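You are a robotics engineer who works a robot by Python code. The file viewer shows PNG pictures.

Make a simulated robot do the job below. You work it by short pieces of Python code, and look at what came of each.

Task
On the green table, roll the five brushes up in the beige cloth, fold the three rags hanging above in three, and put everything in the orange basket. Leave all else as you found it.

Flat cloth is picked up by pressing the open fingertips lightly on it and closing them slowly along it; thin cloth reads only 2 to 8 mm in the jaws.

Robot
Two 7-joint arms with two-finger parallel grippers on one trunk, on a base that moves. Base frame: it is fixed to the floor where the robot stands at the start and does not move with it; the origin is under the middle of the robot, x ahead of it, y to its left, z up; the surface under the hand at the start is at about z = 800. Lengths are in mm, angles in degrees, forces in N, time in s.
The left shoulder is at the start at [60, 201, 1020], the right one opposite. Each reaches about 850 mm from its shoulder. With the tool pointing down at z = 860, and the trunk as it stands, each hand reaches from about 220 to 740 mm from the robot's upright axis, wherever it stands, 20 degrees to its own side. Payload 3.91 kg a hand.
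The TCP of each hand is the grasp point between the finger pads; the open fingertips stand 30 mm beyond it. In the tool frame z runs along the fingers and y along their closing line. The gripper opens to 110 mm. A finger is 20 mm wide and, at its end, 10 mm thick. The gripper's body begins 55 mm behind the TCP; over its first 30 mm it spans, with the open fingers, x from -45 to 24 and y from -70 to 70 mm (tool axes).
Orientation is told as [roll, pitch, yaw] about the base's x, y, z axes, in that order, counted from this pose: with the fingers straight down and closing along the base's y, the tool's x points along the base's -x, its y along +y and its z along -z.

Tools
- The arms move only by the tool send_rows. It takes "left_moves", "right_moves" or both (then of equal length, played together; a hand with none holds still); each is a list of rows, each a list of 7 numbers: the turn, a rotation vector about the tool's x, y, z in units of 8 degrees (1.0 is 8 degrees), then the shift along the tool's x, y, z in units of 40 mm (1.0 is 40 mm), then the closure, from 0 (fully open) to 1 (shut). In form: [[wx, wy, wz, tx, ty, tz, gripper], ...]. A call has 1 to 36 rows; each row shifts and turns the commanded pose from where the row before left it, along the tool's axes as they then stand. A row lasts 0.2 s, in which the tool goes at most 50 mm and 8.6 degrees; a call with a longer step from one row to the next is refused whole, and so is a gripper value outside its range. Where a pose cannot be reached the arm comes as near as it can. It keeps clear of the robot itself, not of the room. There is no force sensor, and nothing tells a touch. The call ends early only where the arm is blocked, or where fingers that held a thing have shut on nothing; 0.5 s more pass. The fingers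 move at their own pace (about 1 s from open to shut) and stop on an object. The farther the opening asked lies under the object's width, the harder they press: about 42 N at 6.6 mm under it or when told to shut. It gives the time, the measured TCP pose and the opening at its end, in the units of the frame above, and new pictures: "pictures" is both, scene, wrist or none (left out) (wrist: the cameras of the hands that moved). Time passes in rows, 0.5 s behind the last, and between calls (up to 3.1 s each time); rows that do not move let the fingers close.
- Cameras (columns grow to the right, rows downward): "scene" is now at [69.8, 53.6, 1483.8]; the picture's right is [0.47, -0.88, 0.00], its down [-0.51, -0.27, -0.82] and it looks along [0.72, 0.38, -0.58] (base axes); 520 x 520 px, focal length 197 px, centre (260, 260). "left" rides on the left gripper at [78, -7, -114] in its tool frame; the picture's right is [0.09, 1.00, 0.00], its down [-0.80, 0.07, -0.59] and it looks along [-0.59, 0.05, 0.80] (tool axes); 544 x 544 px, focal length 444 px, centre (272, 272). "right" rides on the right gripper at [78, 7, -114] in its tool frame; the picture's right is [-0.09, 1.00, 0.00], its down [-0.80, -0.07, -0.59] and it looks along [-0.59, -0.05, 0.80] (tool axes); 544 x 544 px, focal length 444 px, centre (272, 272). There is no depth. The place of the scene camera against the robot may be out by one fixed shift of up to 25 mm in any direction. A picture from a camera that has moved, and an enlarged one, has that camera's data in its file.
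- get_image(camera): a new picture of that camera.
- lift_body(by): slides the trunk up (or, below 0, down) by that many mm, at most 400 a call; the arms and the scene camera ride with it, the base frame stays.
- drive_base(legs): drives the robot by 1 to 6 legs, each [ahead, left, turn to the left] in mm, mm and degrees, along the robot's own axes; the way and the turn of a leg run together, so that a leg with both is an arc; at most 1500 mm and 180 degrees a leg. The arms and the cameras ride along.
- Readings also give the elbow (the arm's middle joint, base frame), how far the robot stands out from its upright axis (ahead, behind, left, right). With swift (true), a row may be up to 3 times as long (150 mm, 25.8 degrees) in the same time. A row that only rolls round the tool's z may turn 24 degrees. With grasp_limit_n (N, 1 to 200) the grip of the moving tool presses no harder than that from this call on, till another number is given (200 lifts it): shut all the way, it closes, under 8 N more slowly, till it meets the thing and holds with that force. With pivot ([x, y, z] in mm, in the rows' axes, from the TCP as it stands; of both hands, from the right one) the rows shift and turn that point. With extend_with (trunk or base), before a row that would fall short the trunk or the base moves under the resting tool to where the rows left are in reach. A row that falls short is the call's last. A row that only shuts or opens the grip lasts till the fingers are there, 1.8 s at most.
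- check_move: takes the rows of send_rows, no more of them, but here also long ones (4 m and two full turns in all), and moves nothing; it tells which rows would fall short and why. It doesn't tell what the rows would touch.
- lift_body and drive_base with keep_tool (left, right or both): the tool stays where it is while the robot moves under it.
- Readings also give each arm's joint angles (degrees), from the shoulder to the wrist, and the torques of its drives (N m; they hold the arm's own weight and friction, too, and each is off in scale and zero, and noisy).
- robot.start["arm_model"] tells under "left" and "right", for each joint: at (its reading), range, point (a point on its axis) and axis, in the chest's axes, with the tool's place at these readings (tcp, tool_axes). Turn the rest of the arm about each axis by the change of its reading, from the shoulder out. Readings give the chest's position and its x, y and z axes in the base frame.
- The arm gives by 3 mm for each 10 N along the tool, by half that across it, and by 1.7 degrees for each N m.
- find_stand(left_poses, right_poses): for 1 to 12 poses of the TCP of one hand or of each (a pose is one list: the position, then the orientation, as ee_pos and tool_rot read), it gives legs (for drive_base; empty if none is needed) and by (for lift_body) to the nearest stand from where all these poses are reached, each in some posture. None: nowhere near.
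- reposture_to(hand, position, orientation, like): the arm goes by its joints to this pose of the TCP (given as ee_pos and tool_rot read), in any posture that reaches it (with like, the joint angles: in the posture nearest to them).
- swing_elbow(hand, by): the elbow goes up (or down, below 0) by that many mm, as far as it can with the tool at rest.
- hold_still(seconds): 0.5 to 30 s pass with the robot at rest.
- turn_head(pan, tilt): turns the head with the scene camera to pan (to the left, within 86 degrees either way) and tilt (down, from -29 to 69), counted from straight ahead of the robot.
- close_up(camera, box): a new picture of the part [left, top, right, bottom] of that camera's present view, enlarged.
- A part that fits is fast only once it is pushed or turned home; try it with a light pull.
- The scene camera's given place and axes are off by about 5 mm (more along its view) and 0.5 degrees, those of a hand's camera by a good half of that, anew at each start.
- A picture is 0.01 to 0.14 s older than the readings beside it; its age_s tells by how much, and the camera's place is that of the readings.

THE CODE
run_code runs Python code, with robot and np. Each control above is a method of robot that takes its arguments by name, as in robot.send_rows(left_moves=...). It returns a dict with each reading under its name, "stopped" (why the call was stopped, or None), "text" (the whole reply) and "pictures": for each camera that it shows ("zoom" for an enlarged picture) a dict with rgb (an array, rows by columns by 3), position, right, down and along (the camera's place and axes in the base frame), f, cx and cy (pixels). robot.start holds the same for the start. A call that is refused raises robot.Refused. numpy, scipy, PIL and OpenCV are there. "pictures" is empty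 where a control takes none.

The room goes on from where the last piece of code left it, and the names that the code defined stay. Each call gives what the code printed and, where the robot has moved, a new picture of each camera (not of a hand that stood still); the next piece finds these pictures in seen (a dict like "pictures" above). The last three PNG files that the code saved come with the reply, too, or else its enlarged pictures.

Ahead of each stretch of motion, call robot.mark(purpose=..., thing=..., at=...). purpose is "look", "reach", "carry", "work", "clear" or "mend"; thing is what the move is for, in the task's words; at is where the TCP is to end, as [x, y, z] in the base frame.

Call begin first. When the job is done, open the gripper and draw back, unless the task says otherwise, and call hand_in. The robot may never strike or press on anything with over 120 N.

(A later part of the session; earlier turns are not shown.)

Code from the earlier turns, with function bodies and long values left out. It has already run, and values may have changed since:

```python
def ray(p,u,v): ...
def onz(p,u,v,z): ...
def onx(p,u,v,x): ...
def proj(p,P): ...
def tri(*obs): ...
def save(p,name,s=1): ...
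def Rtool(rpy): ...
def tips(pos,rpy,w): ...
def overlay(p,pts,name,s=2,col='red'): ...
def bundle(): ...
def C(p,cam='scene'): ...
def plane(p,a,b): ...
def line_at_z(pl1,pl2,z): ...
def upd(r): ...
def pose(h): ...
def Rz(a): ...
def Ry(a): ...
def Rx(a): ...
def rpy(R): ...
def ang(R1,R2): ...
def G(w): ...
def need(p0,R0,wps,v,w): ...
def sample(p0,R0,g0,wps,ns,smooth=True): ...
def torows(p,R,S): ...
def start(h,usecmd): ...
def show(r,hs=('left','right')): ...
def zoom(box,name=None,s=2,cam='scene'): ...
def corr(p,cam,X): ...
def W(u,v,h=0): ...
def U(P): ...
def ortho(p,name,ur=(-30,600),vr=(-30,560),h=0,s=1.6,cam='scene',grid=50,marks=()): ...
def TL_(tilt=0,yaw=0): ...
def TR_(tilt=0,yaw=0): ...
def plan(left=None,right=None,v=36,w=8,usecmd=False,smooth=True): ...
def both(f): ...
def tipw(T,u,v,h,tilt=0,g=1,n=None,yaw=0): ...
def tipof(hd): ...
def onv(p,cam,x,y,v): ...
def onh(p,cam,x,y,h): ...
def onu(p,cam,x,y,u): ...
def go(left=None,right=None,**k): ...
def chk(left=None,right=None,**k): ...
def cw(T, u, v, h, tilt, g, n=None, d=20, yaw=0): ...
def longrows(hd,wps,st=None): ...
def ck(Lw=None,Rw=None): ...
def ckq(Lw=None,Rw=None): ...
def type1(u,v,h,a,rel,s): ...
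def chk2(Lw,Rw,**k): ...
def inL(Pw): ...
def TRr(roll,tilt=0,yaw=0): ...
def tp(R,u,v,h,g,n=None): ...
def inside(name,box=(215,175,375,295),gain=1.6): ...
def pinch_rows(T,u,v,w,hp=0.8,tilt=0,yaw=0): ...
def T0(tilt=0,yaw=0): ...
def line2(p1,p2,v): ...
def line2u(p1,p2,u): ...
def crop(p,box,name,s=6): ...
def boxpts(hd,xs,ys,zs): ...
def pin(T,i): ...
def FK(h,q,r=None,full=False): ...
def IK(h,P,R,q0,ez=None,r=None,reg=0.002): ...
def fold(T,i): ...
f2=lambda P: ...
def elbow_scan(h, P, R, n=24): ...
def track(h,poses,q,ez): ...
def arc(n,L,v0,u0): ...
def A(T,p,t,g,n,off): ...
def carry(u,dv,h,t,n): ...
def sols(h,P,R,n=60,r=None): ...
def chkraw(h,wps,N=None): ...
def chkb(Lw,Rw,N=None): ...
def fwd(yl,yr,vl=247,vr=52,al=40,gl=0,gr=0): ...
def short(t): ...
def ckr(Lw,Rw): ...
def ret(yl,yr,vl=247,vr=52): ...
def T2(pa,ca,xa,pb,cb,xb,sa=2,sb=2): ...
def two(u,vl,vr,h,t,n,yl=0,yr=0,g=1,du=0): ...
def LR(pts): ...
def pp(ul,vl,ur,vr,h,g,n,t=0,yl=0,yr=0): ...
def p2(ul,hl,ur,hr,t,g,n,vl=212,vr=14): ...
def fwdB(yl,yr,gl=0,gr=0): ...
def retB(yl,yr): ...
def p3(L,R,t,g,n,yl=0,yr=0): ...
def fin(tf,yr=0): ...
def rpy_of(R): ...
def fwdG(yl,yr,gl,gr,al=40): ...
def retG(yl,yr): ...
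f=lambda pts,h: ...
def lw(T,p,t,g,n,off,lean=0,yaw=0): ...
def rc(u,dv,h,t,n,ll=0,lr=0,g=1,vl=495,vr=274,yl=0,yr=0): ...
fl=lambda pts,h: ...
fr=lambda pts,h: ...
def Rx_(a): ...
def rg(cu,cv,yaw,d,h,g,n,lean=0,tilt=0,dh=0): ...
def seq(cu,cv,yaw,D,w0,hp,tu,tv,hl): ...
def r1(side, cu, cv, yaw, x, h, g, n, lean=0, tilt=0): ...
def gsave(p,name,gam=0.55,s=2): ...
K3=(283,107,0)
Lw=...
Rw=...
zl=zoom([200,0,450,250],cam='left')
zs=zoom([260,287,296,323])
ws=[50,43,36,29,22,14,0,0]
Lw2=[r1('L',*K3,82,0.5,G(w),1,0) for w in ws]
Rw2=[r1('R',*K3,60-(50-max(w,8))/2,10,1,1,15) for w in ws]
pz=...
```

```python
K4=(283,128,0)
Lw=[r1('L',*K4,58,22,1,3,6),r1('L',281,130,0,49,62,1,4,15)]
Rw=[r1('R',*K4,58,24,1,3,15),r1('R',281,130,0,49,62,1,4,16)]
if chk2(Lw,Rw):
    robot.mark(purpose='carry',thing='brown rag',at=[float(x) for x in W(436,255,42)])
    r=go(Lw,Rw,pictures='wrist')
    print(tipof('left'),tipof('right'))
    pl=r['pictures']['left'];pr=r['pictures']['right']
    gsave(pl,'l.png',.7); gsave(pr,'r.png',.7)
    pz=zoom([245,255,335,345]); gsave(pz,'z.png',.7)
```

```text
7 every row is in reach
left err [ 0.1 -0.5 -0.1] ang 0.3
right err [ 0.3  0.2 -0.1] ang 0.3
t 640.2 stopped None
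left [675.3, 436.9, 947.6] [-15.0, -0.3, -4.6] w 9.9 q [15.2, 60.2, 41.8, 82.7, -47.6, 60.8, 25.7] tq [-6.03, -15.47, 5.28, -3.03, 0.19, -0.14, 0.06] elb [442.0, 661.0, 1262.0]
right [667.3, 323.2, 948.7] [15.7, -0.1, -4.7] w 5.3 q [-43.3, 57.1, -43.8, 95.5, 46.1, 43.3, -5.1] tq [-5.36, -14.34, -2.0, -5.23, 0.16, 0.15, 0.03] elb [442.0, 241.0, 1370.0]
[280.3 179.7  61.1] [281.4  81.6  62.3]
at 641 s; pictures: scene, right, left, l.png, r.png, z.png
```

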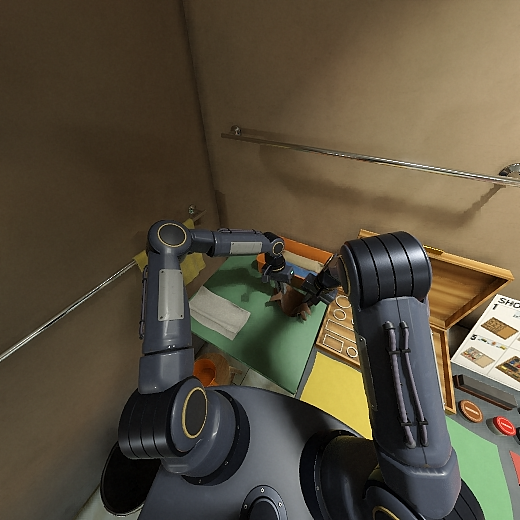

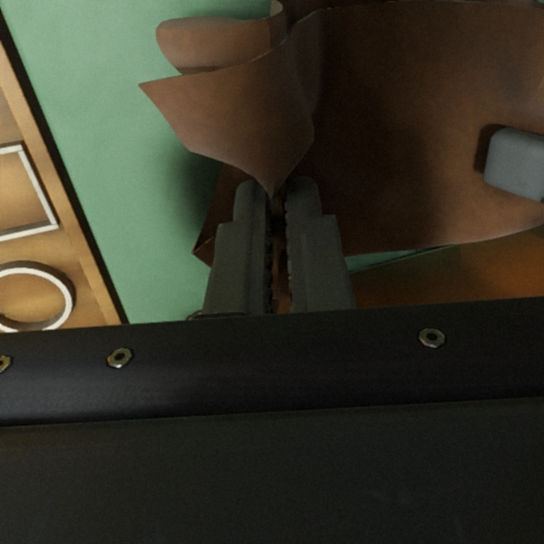

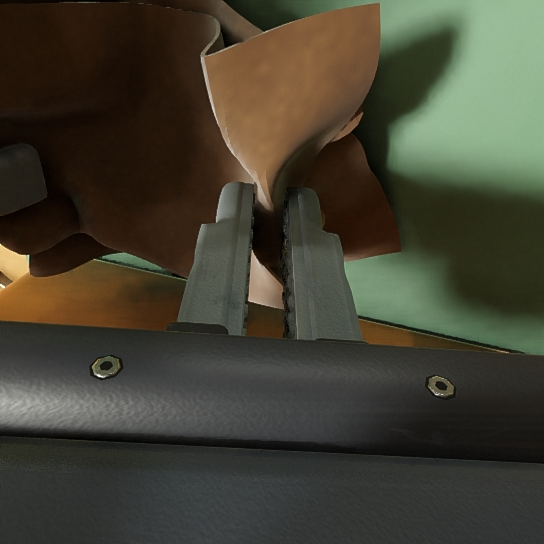

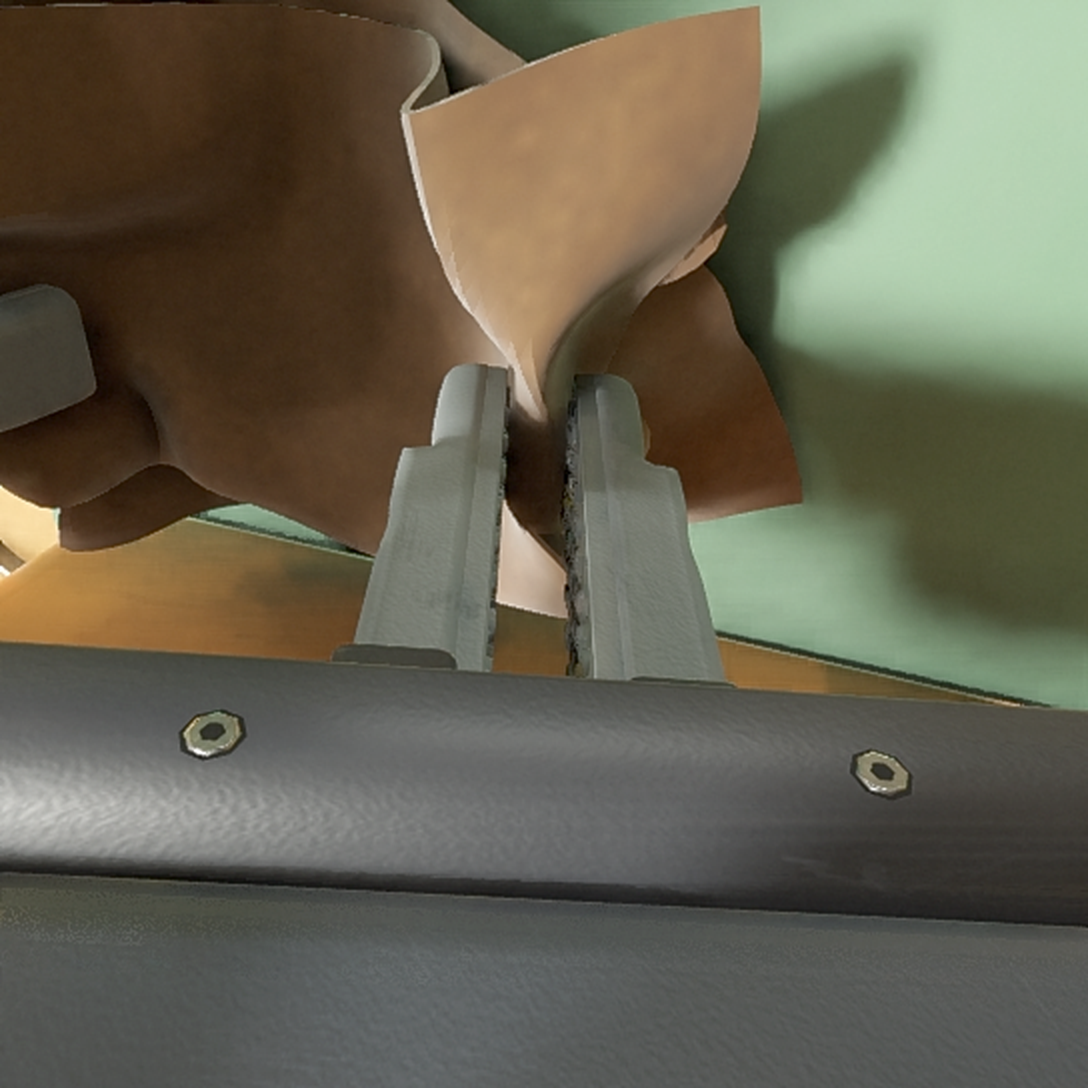

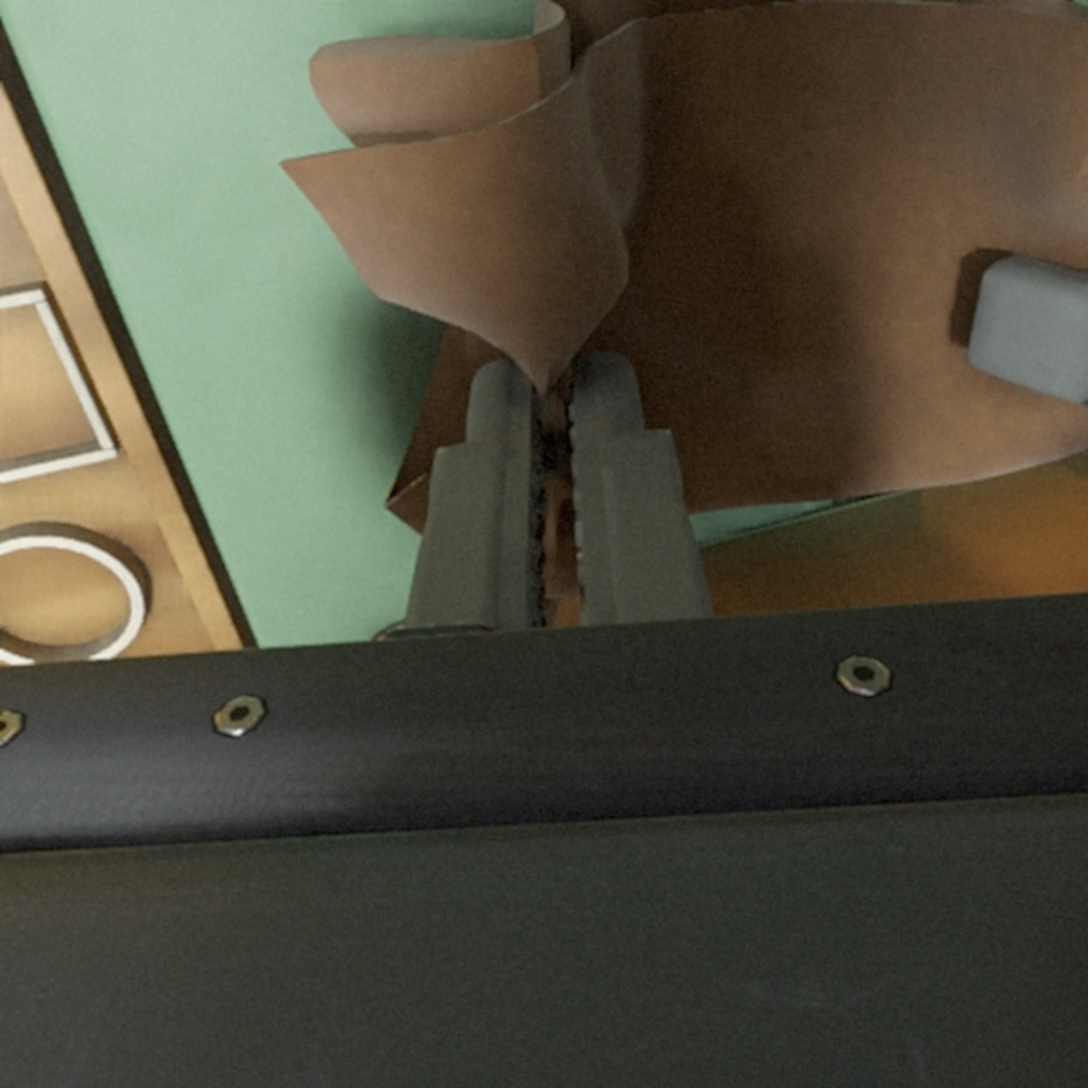

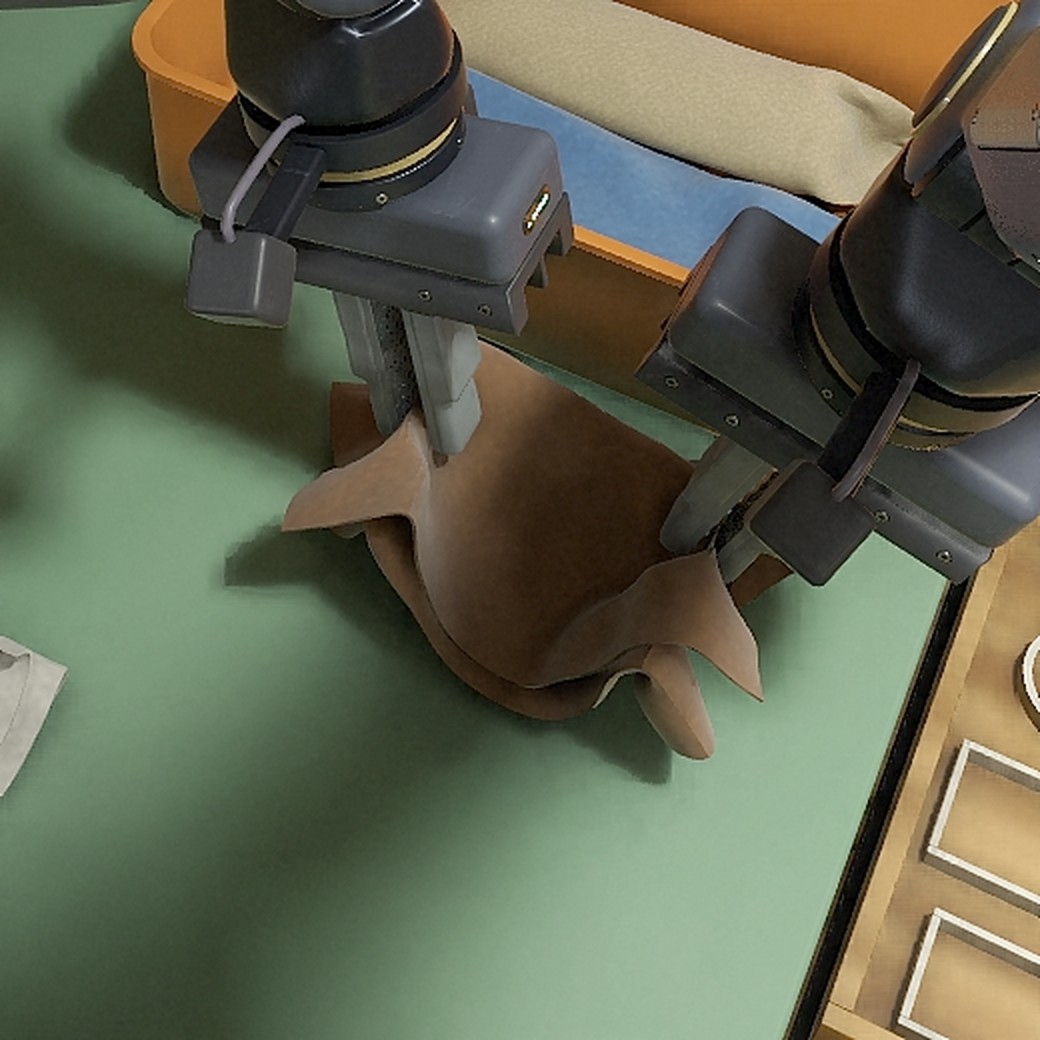

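```python
print('bottom far-left corner',T2(pl,'left',(802,501),pz,'scene',(332,383)))
print('top near-left corner',T2(pl,'left',(760,7),pz,'scene',(282,530)))
print('top near-right corner',T2(pr,'right',(280,163),pz,'scene',(763,701)))
print('fold near-right',T2(pr,'right',(311,70),pz,'scene',(708,757)))
print('far right',T2(pr,'right',(387,505),pz,'scene',(793,572)))
zl=zoom([260,90,420,290],cam='left'); gsave(zl,'zl.png',.5)
zs=zoom([262,277,296,311]); gsave(zs,'z.png',.55)
```

```text
bottom far-left corner (array([322. , 235. ,  -1.1]), [0.0, 0.0])
top near-left corner (array([215.7, 203.5,  62.3]), [0.3, 0.3])
top near-right corner (array([233.7,  44.4,  65.5]), [0.9, 0.9])
fold near-right (array([227.1,  53.1,  31.8]), [0.2, 0.2])
far right (array([333.9,  51.2,  -4.5]), [2.6, 2.6])
at 641 s; pictures: zl.png, z.png
```

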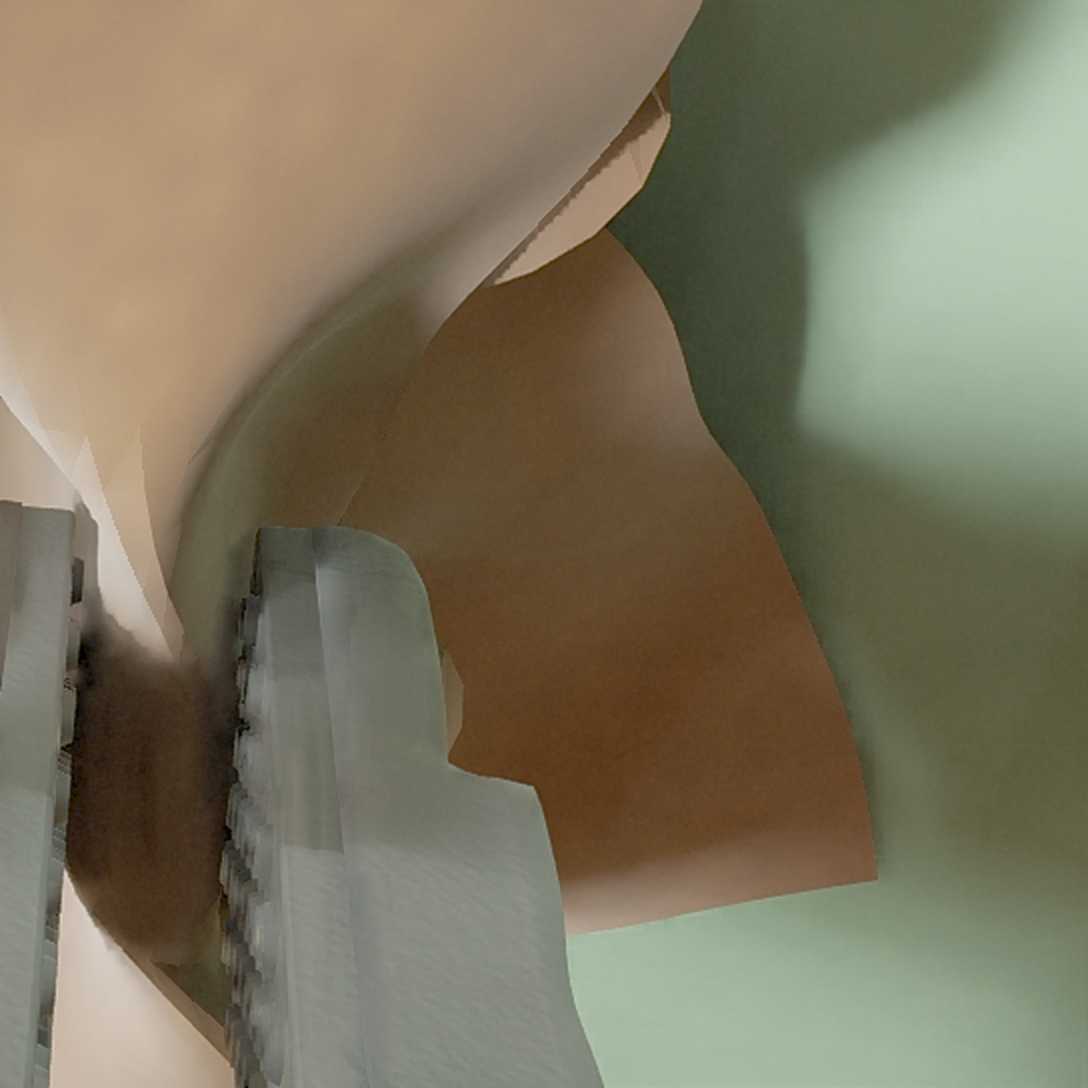

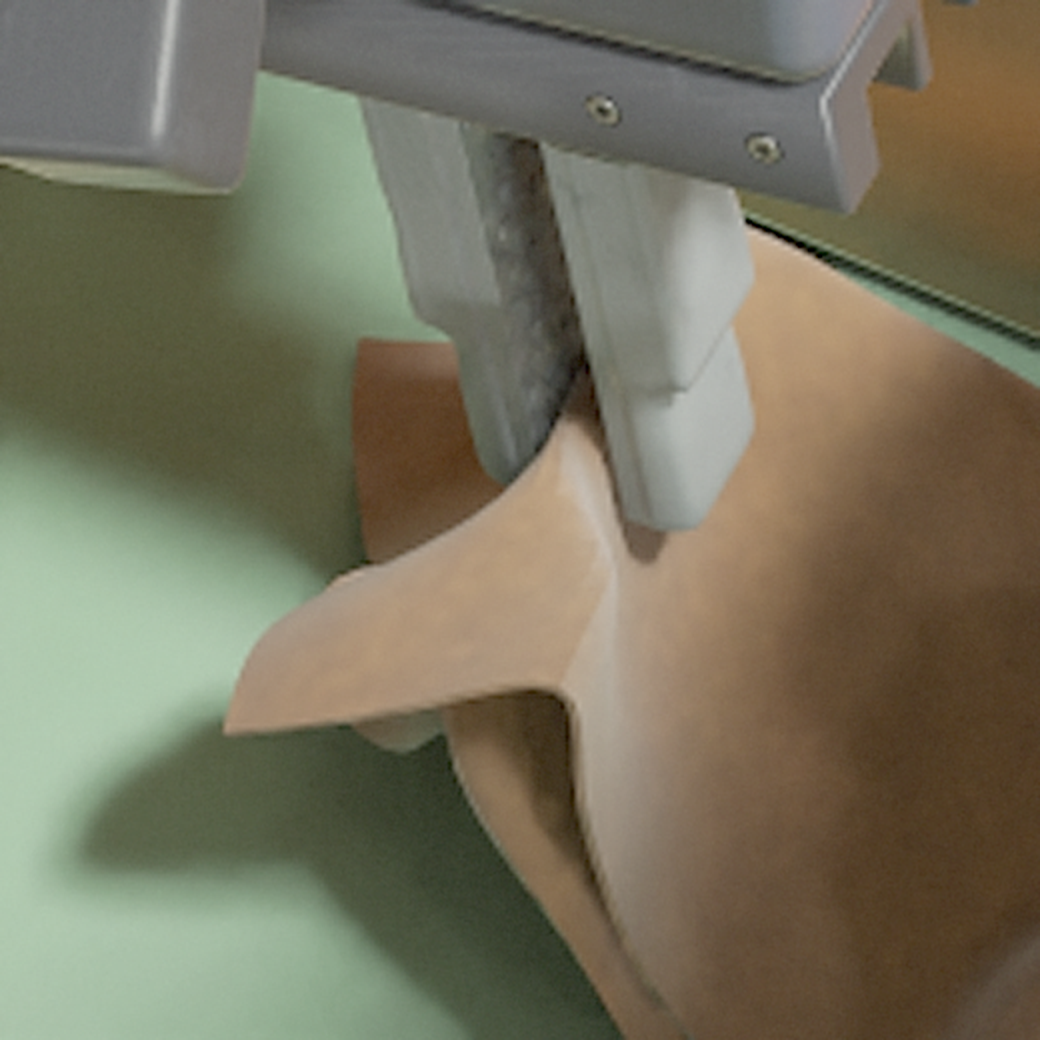

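```python
Lw,Rw=LR([rg(279,136,0,96,95,1,3,lean=16),rg(280,146,0,96,135,1,3,lean=16)])
if chk2(Lw,Rw):
    r=go(Lw,Rw,pictures='wrist',grasp_limit_n=40)
    print(tipof('left'),tipof('right'))
    pl=r['pictures']['left'];pr=r['pictures']['right']
    gsave(pl,'l.png',.7); gsave(pr,'r.png',.7)
    pz=zoom([245,245,335,335]); gsave(pz,'z.png',.7)
```

```text
6 every row is in reach
left err [-0.  -0.6  0.1] ang 0.3
right err [ 0.7  0.7 -0. ] ang 0.1
t 642.2 stopped None
left [675.4, 452.3, 1020.6] [-15.7, -0.1, -4.6] w 3.9 q [16.1, 53.6, 46.6, 80.1, -42.4, 69.7, 23.0] tq [-6.24, -15.98, 5.21, -3.86, 0.41, -0.05, -0.01] elb [419.0, 667.0, 1292.0]
right [668.0, 340.7, 1021.8] [16.0, 0.1, -4.7] w 4.6 q [-50.4, 52.2, -49.8, 91.3, 40.9, 53.4, 3.6] tq [-4.29, -13.08, -1.72, -6.1, 0.3, 0.01, -0.02] elb [407.0, 237.0, 1395.0]
[279.1 194.7 134.2] [280.6  99.3 135.5]
at 643 s; pictures: scene, right, left, l.png, r.png, z.png
```

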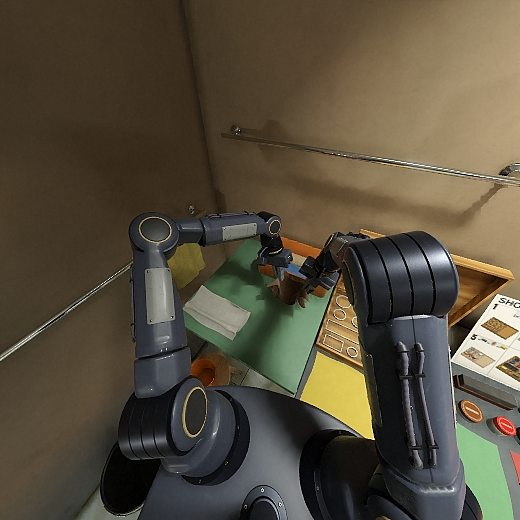

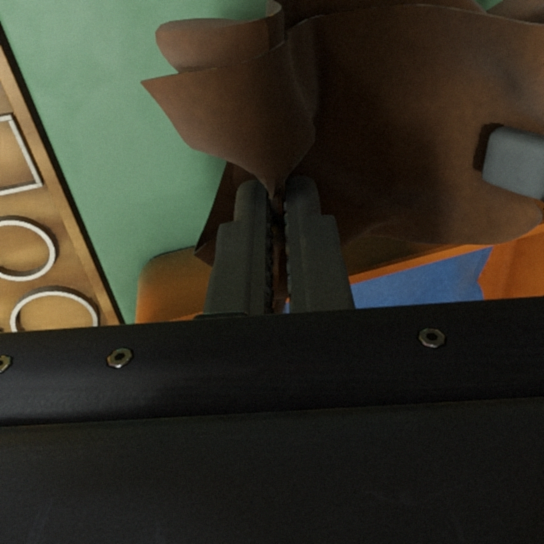

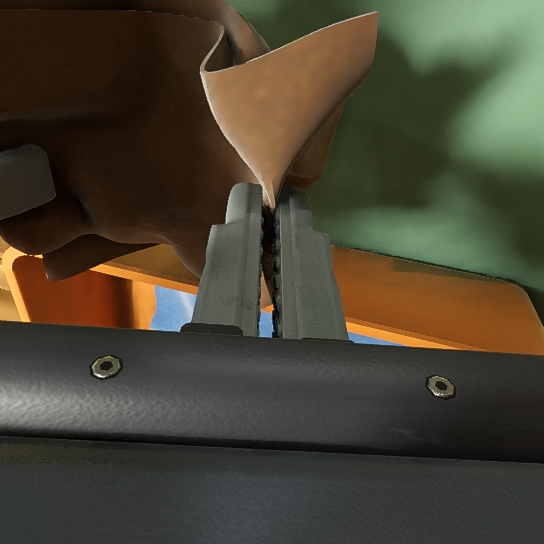

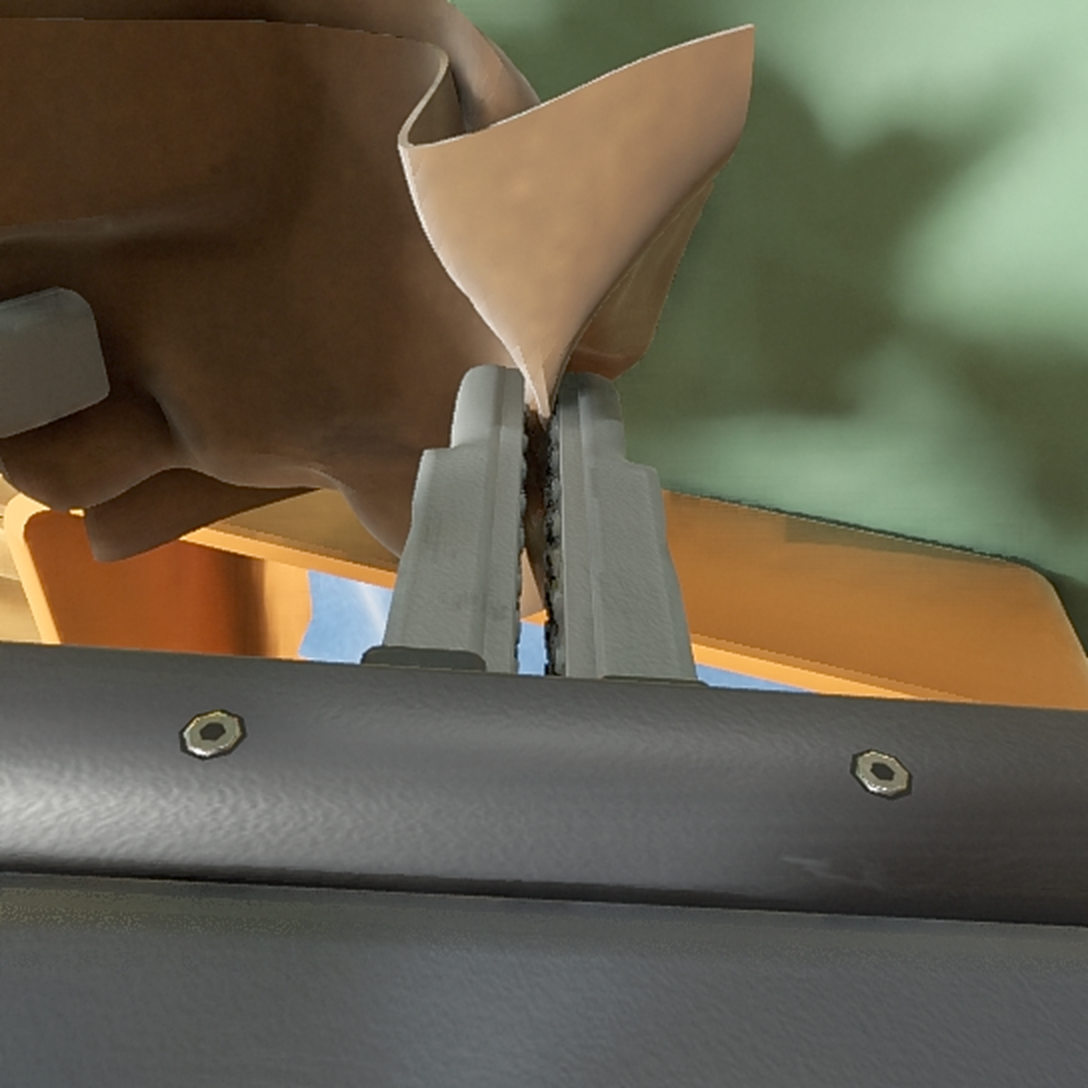

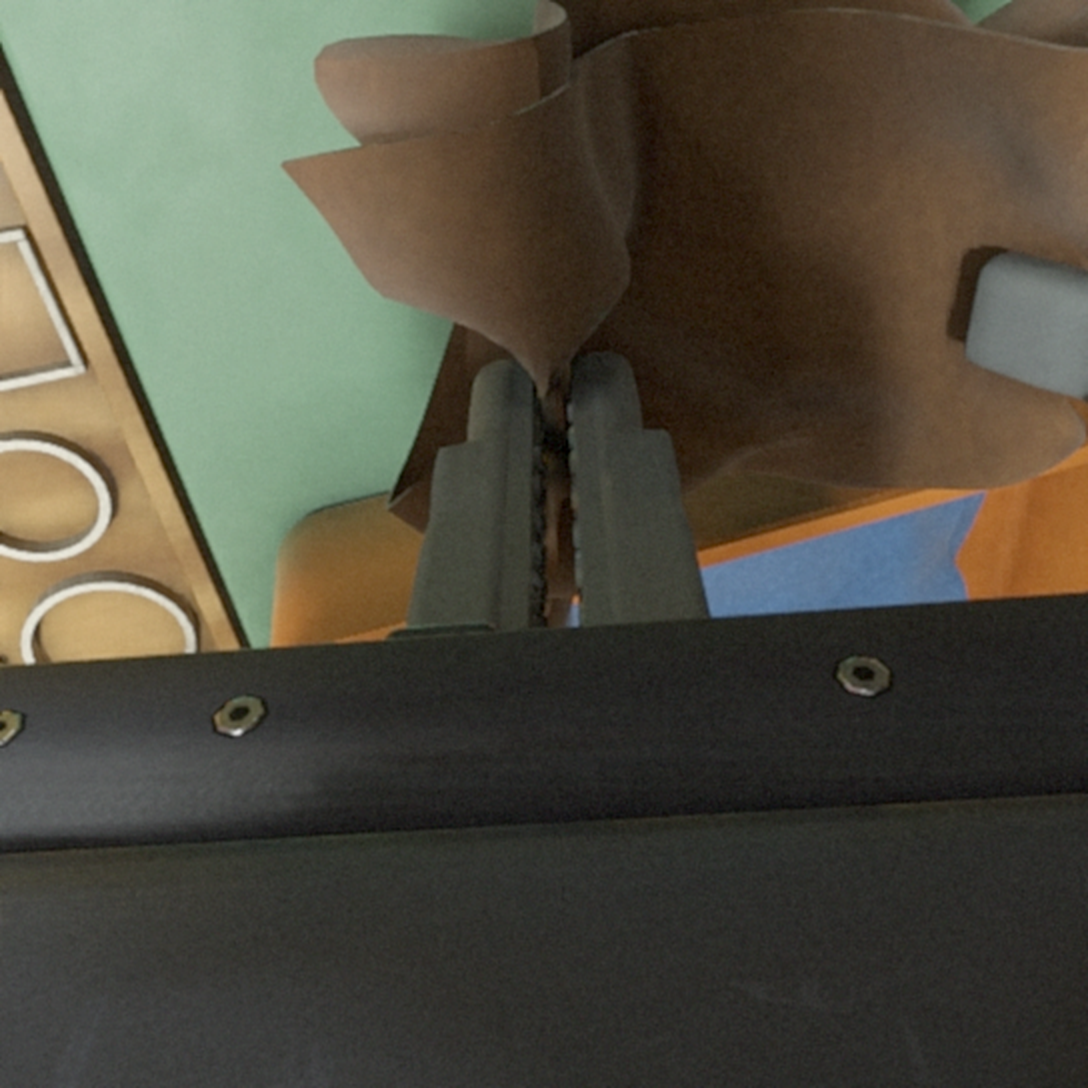

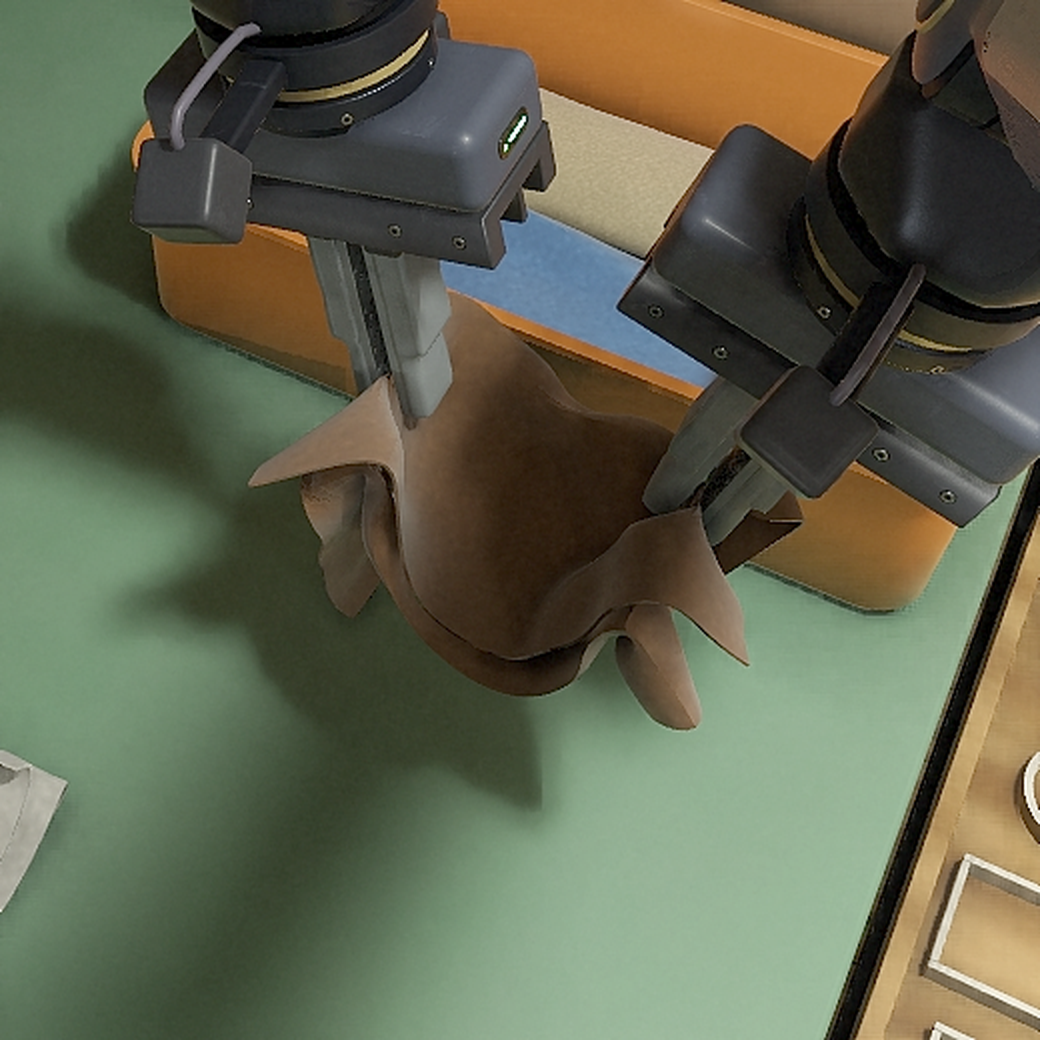

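```python
pl=robot.get_image(camera='left')['pictures']['left']; pr=robot.get_image(camera='right')['pictures']['right']
zs=zoom([262,275,298,311]); gsave(zs,'z.png',.55)
zl=zoom([230,40,400,240],cam='left'); gsave(zl,'zl.png',.5)
gsave(pr,'r.png',.55)
print(T2(pl,'left',(640,362),pz,'scene',(352,617)))
print(T2(pr,'right',(387,507),pz,'scene',(802,520)))
```

```text
(array([312.7, 202.5, -21.3]), [21.3, 21.3])
(array([295.8,  66. , 130.4]), [0.2, 0.2])
at 643 s; pictures: z.png, zl.png, r.png
```

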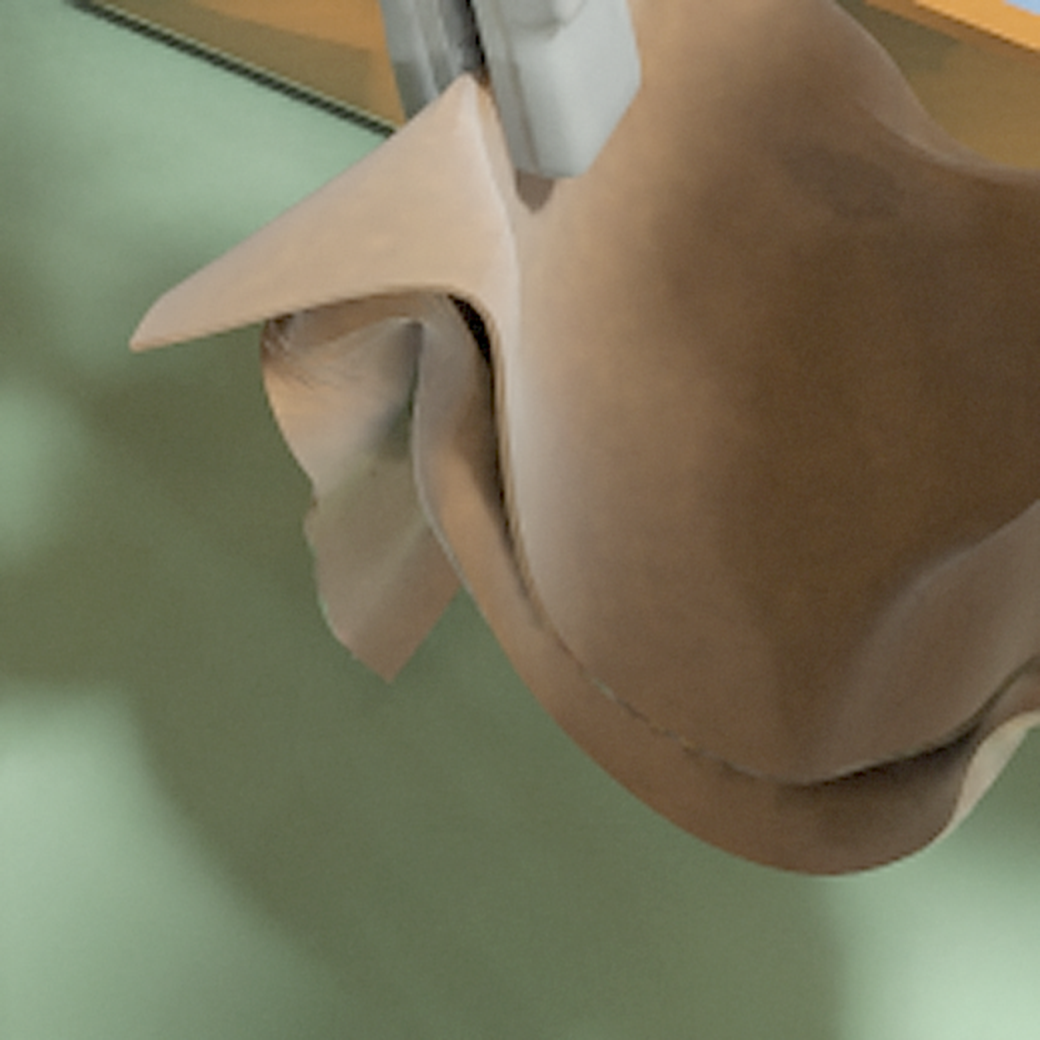

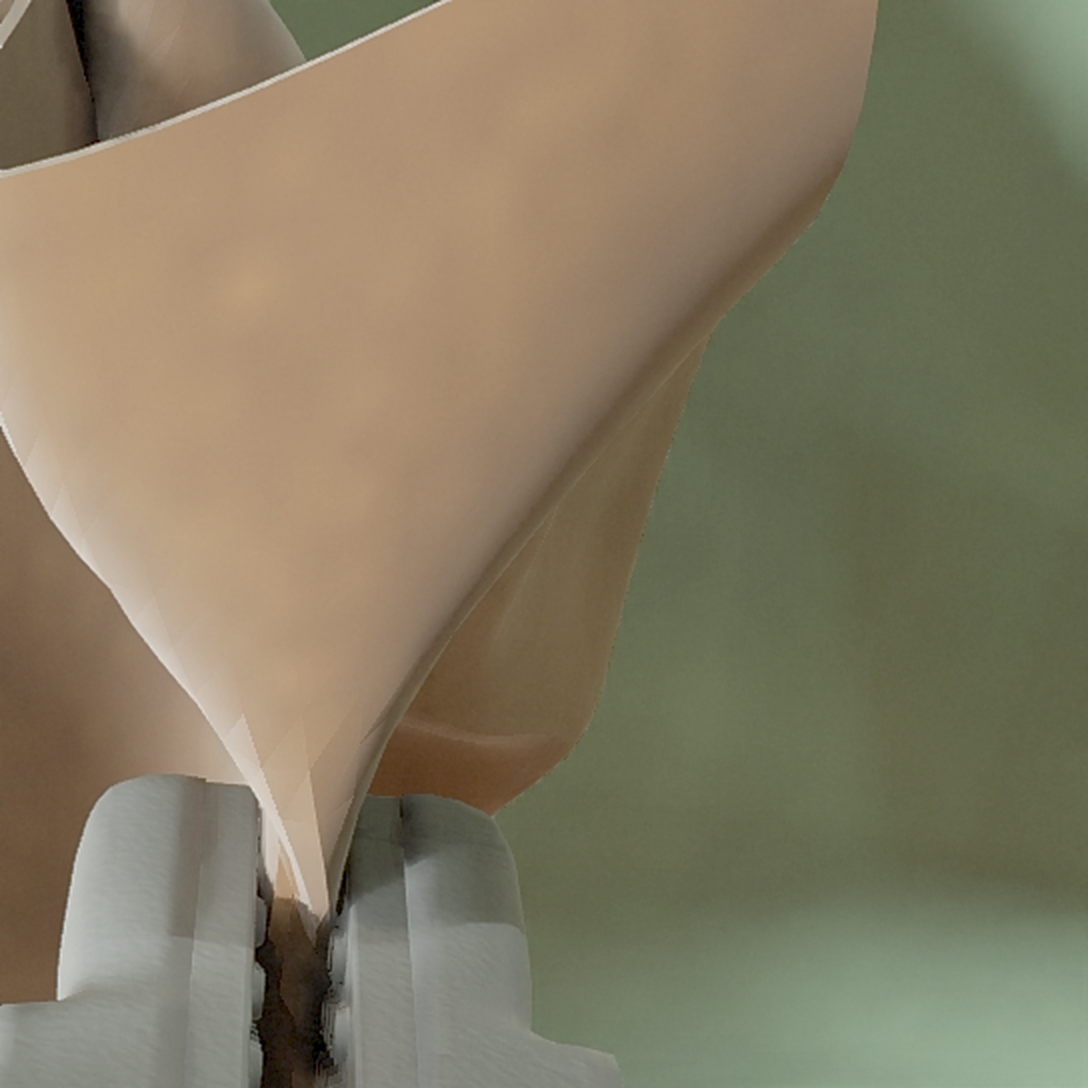

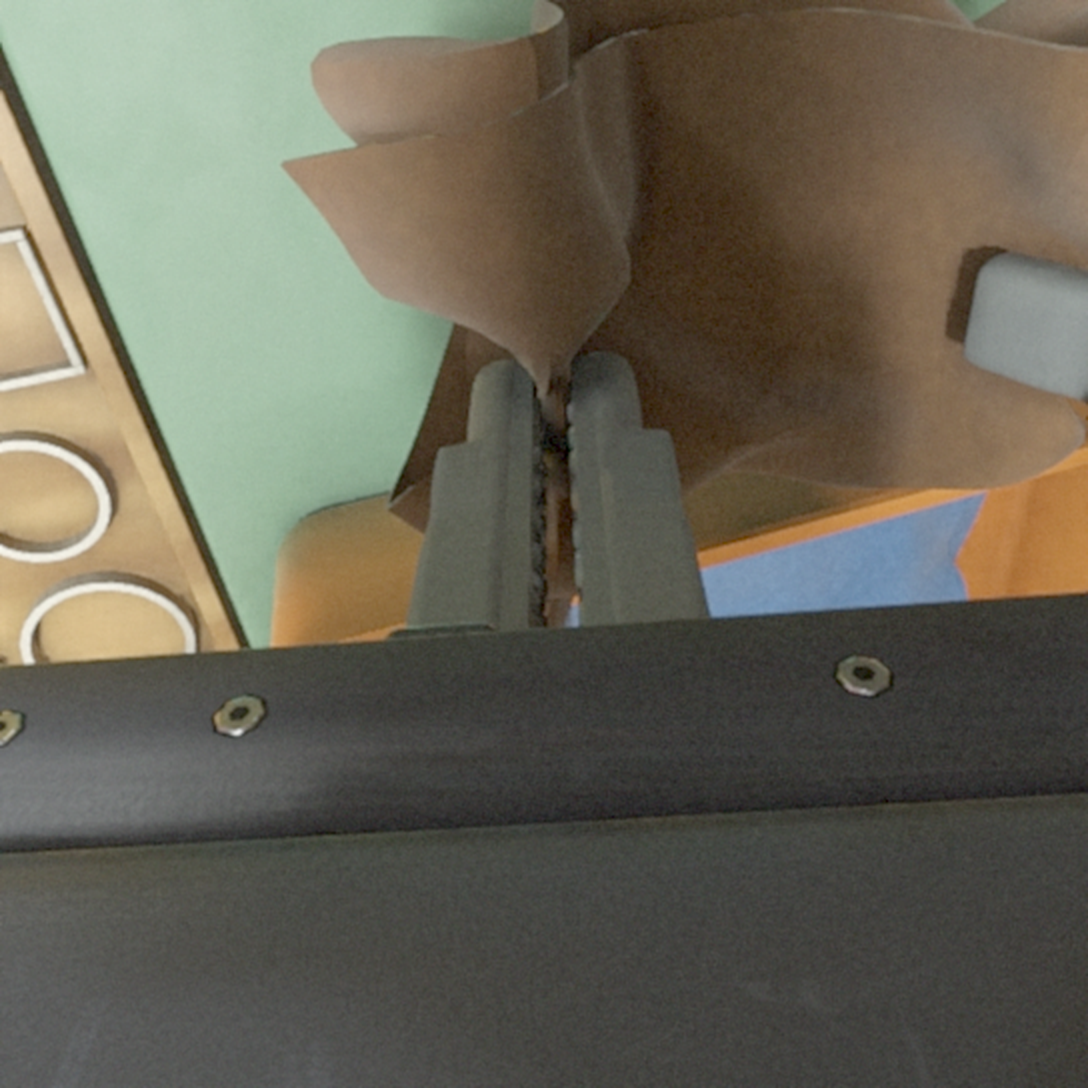

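```python
print(np.round(onh(zs,'scene',195,341,5)),np.round(onh(zs,'scene',195,341,25)))
pts=[rg(266,139,0,96,122,1,2,lean=16),rg(232,122,0,96,88,1,3,lean=16),rg(196,108,0,98,60,1,3,lean=15),rg(176,105,0,102,44,1,2,lean=14)]
Lw,Rw=LR(pts)
K5=(180,105,0)
Lw+=[r1('L',177,105,0,57,24,1,2,8),r1('L',*K5,62,2.5,1,3,0)]
Rw+=[r1('R',177,105,0,56,26,1,2,15),r1('R',*K5,60,10,1,3,15)]
if chk2(Lw,Rw):
    robot.mark(purpose='mend',thing='brown rag',at=[float(x) for x in Lw[-1][0]])
    r=go(Lw,Rw,pictures='wrist'); print(tipof('left'),tipof('right'))
    pl=r['pictures']['left'];pr=r['pictures']['right']
    gsave(pl,'l.png',.7); gsave(pr,'r.png',.7)
    pz=zoom([238,280,328,370]); gsave(pz,'z.png',.7)
```

```text
[272. 202.   5.] [260. 197.  25.]
15 every row is in reach
left err [ 0.9 -6.   9.1] ang 0.7
right err [-0.7  0.7  3.8] ang 0.8
t 646.7 stopped None
left [573.8, 419.8, 898.3] [-0.4, -0.5, -4.9] w 4.6 q [4.9, 54.7, 28.6, 106.5, -62.9, 48.9, 52.0] tq [0.21, -7.54, -3.63, -1.2, -0.71, 1.27, 0.04] elb [442.0, 619.0, 1306.0]
right [562.7, 296.4, 900.8] [15.7, 0.1, -4.3] w 5.3 q [-40.6, 51.8, -32.1, 117.7, 56.3, 22.7, -19.8] tq [-2.02, -7.51, -2.66, -0.97, -0.44, -0.89, 0.07] elb [443.0, 211.0, 1387.0]
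[180.6 162.1  10.8] [179.1  46.5  14.4]
at 647 s; pictures: scene, right, left, l.png, r.png, z.png
```

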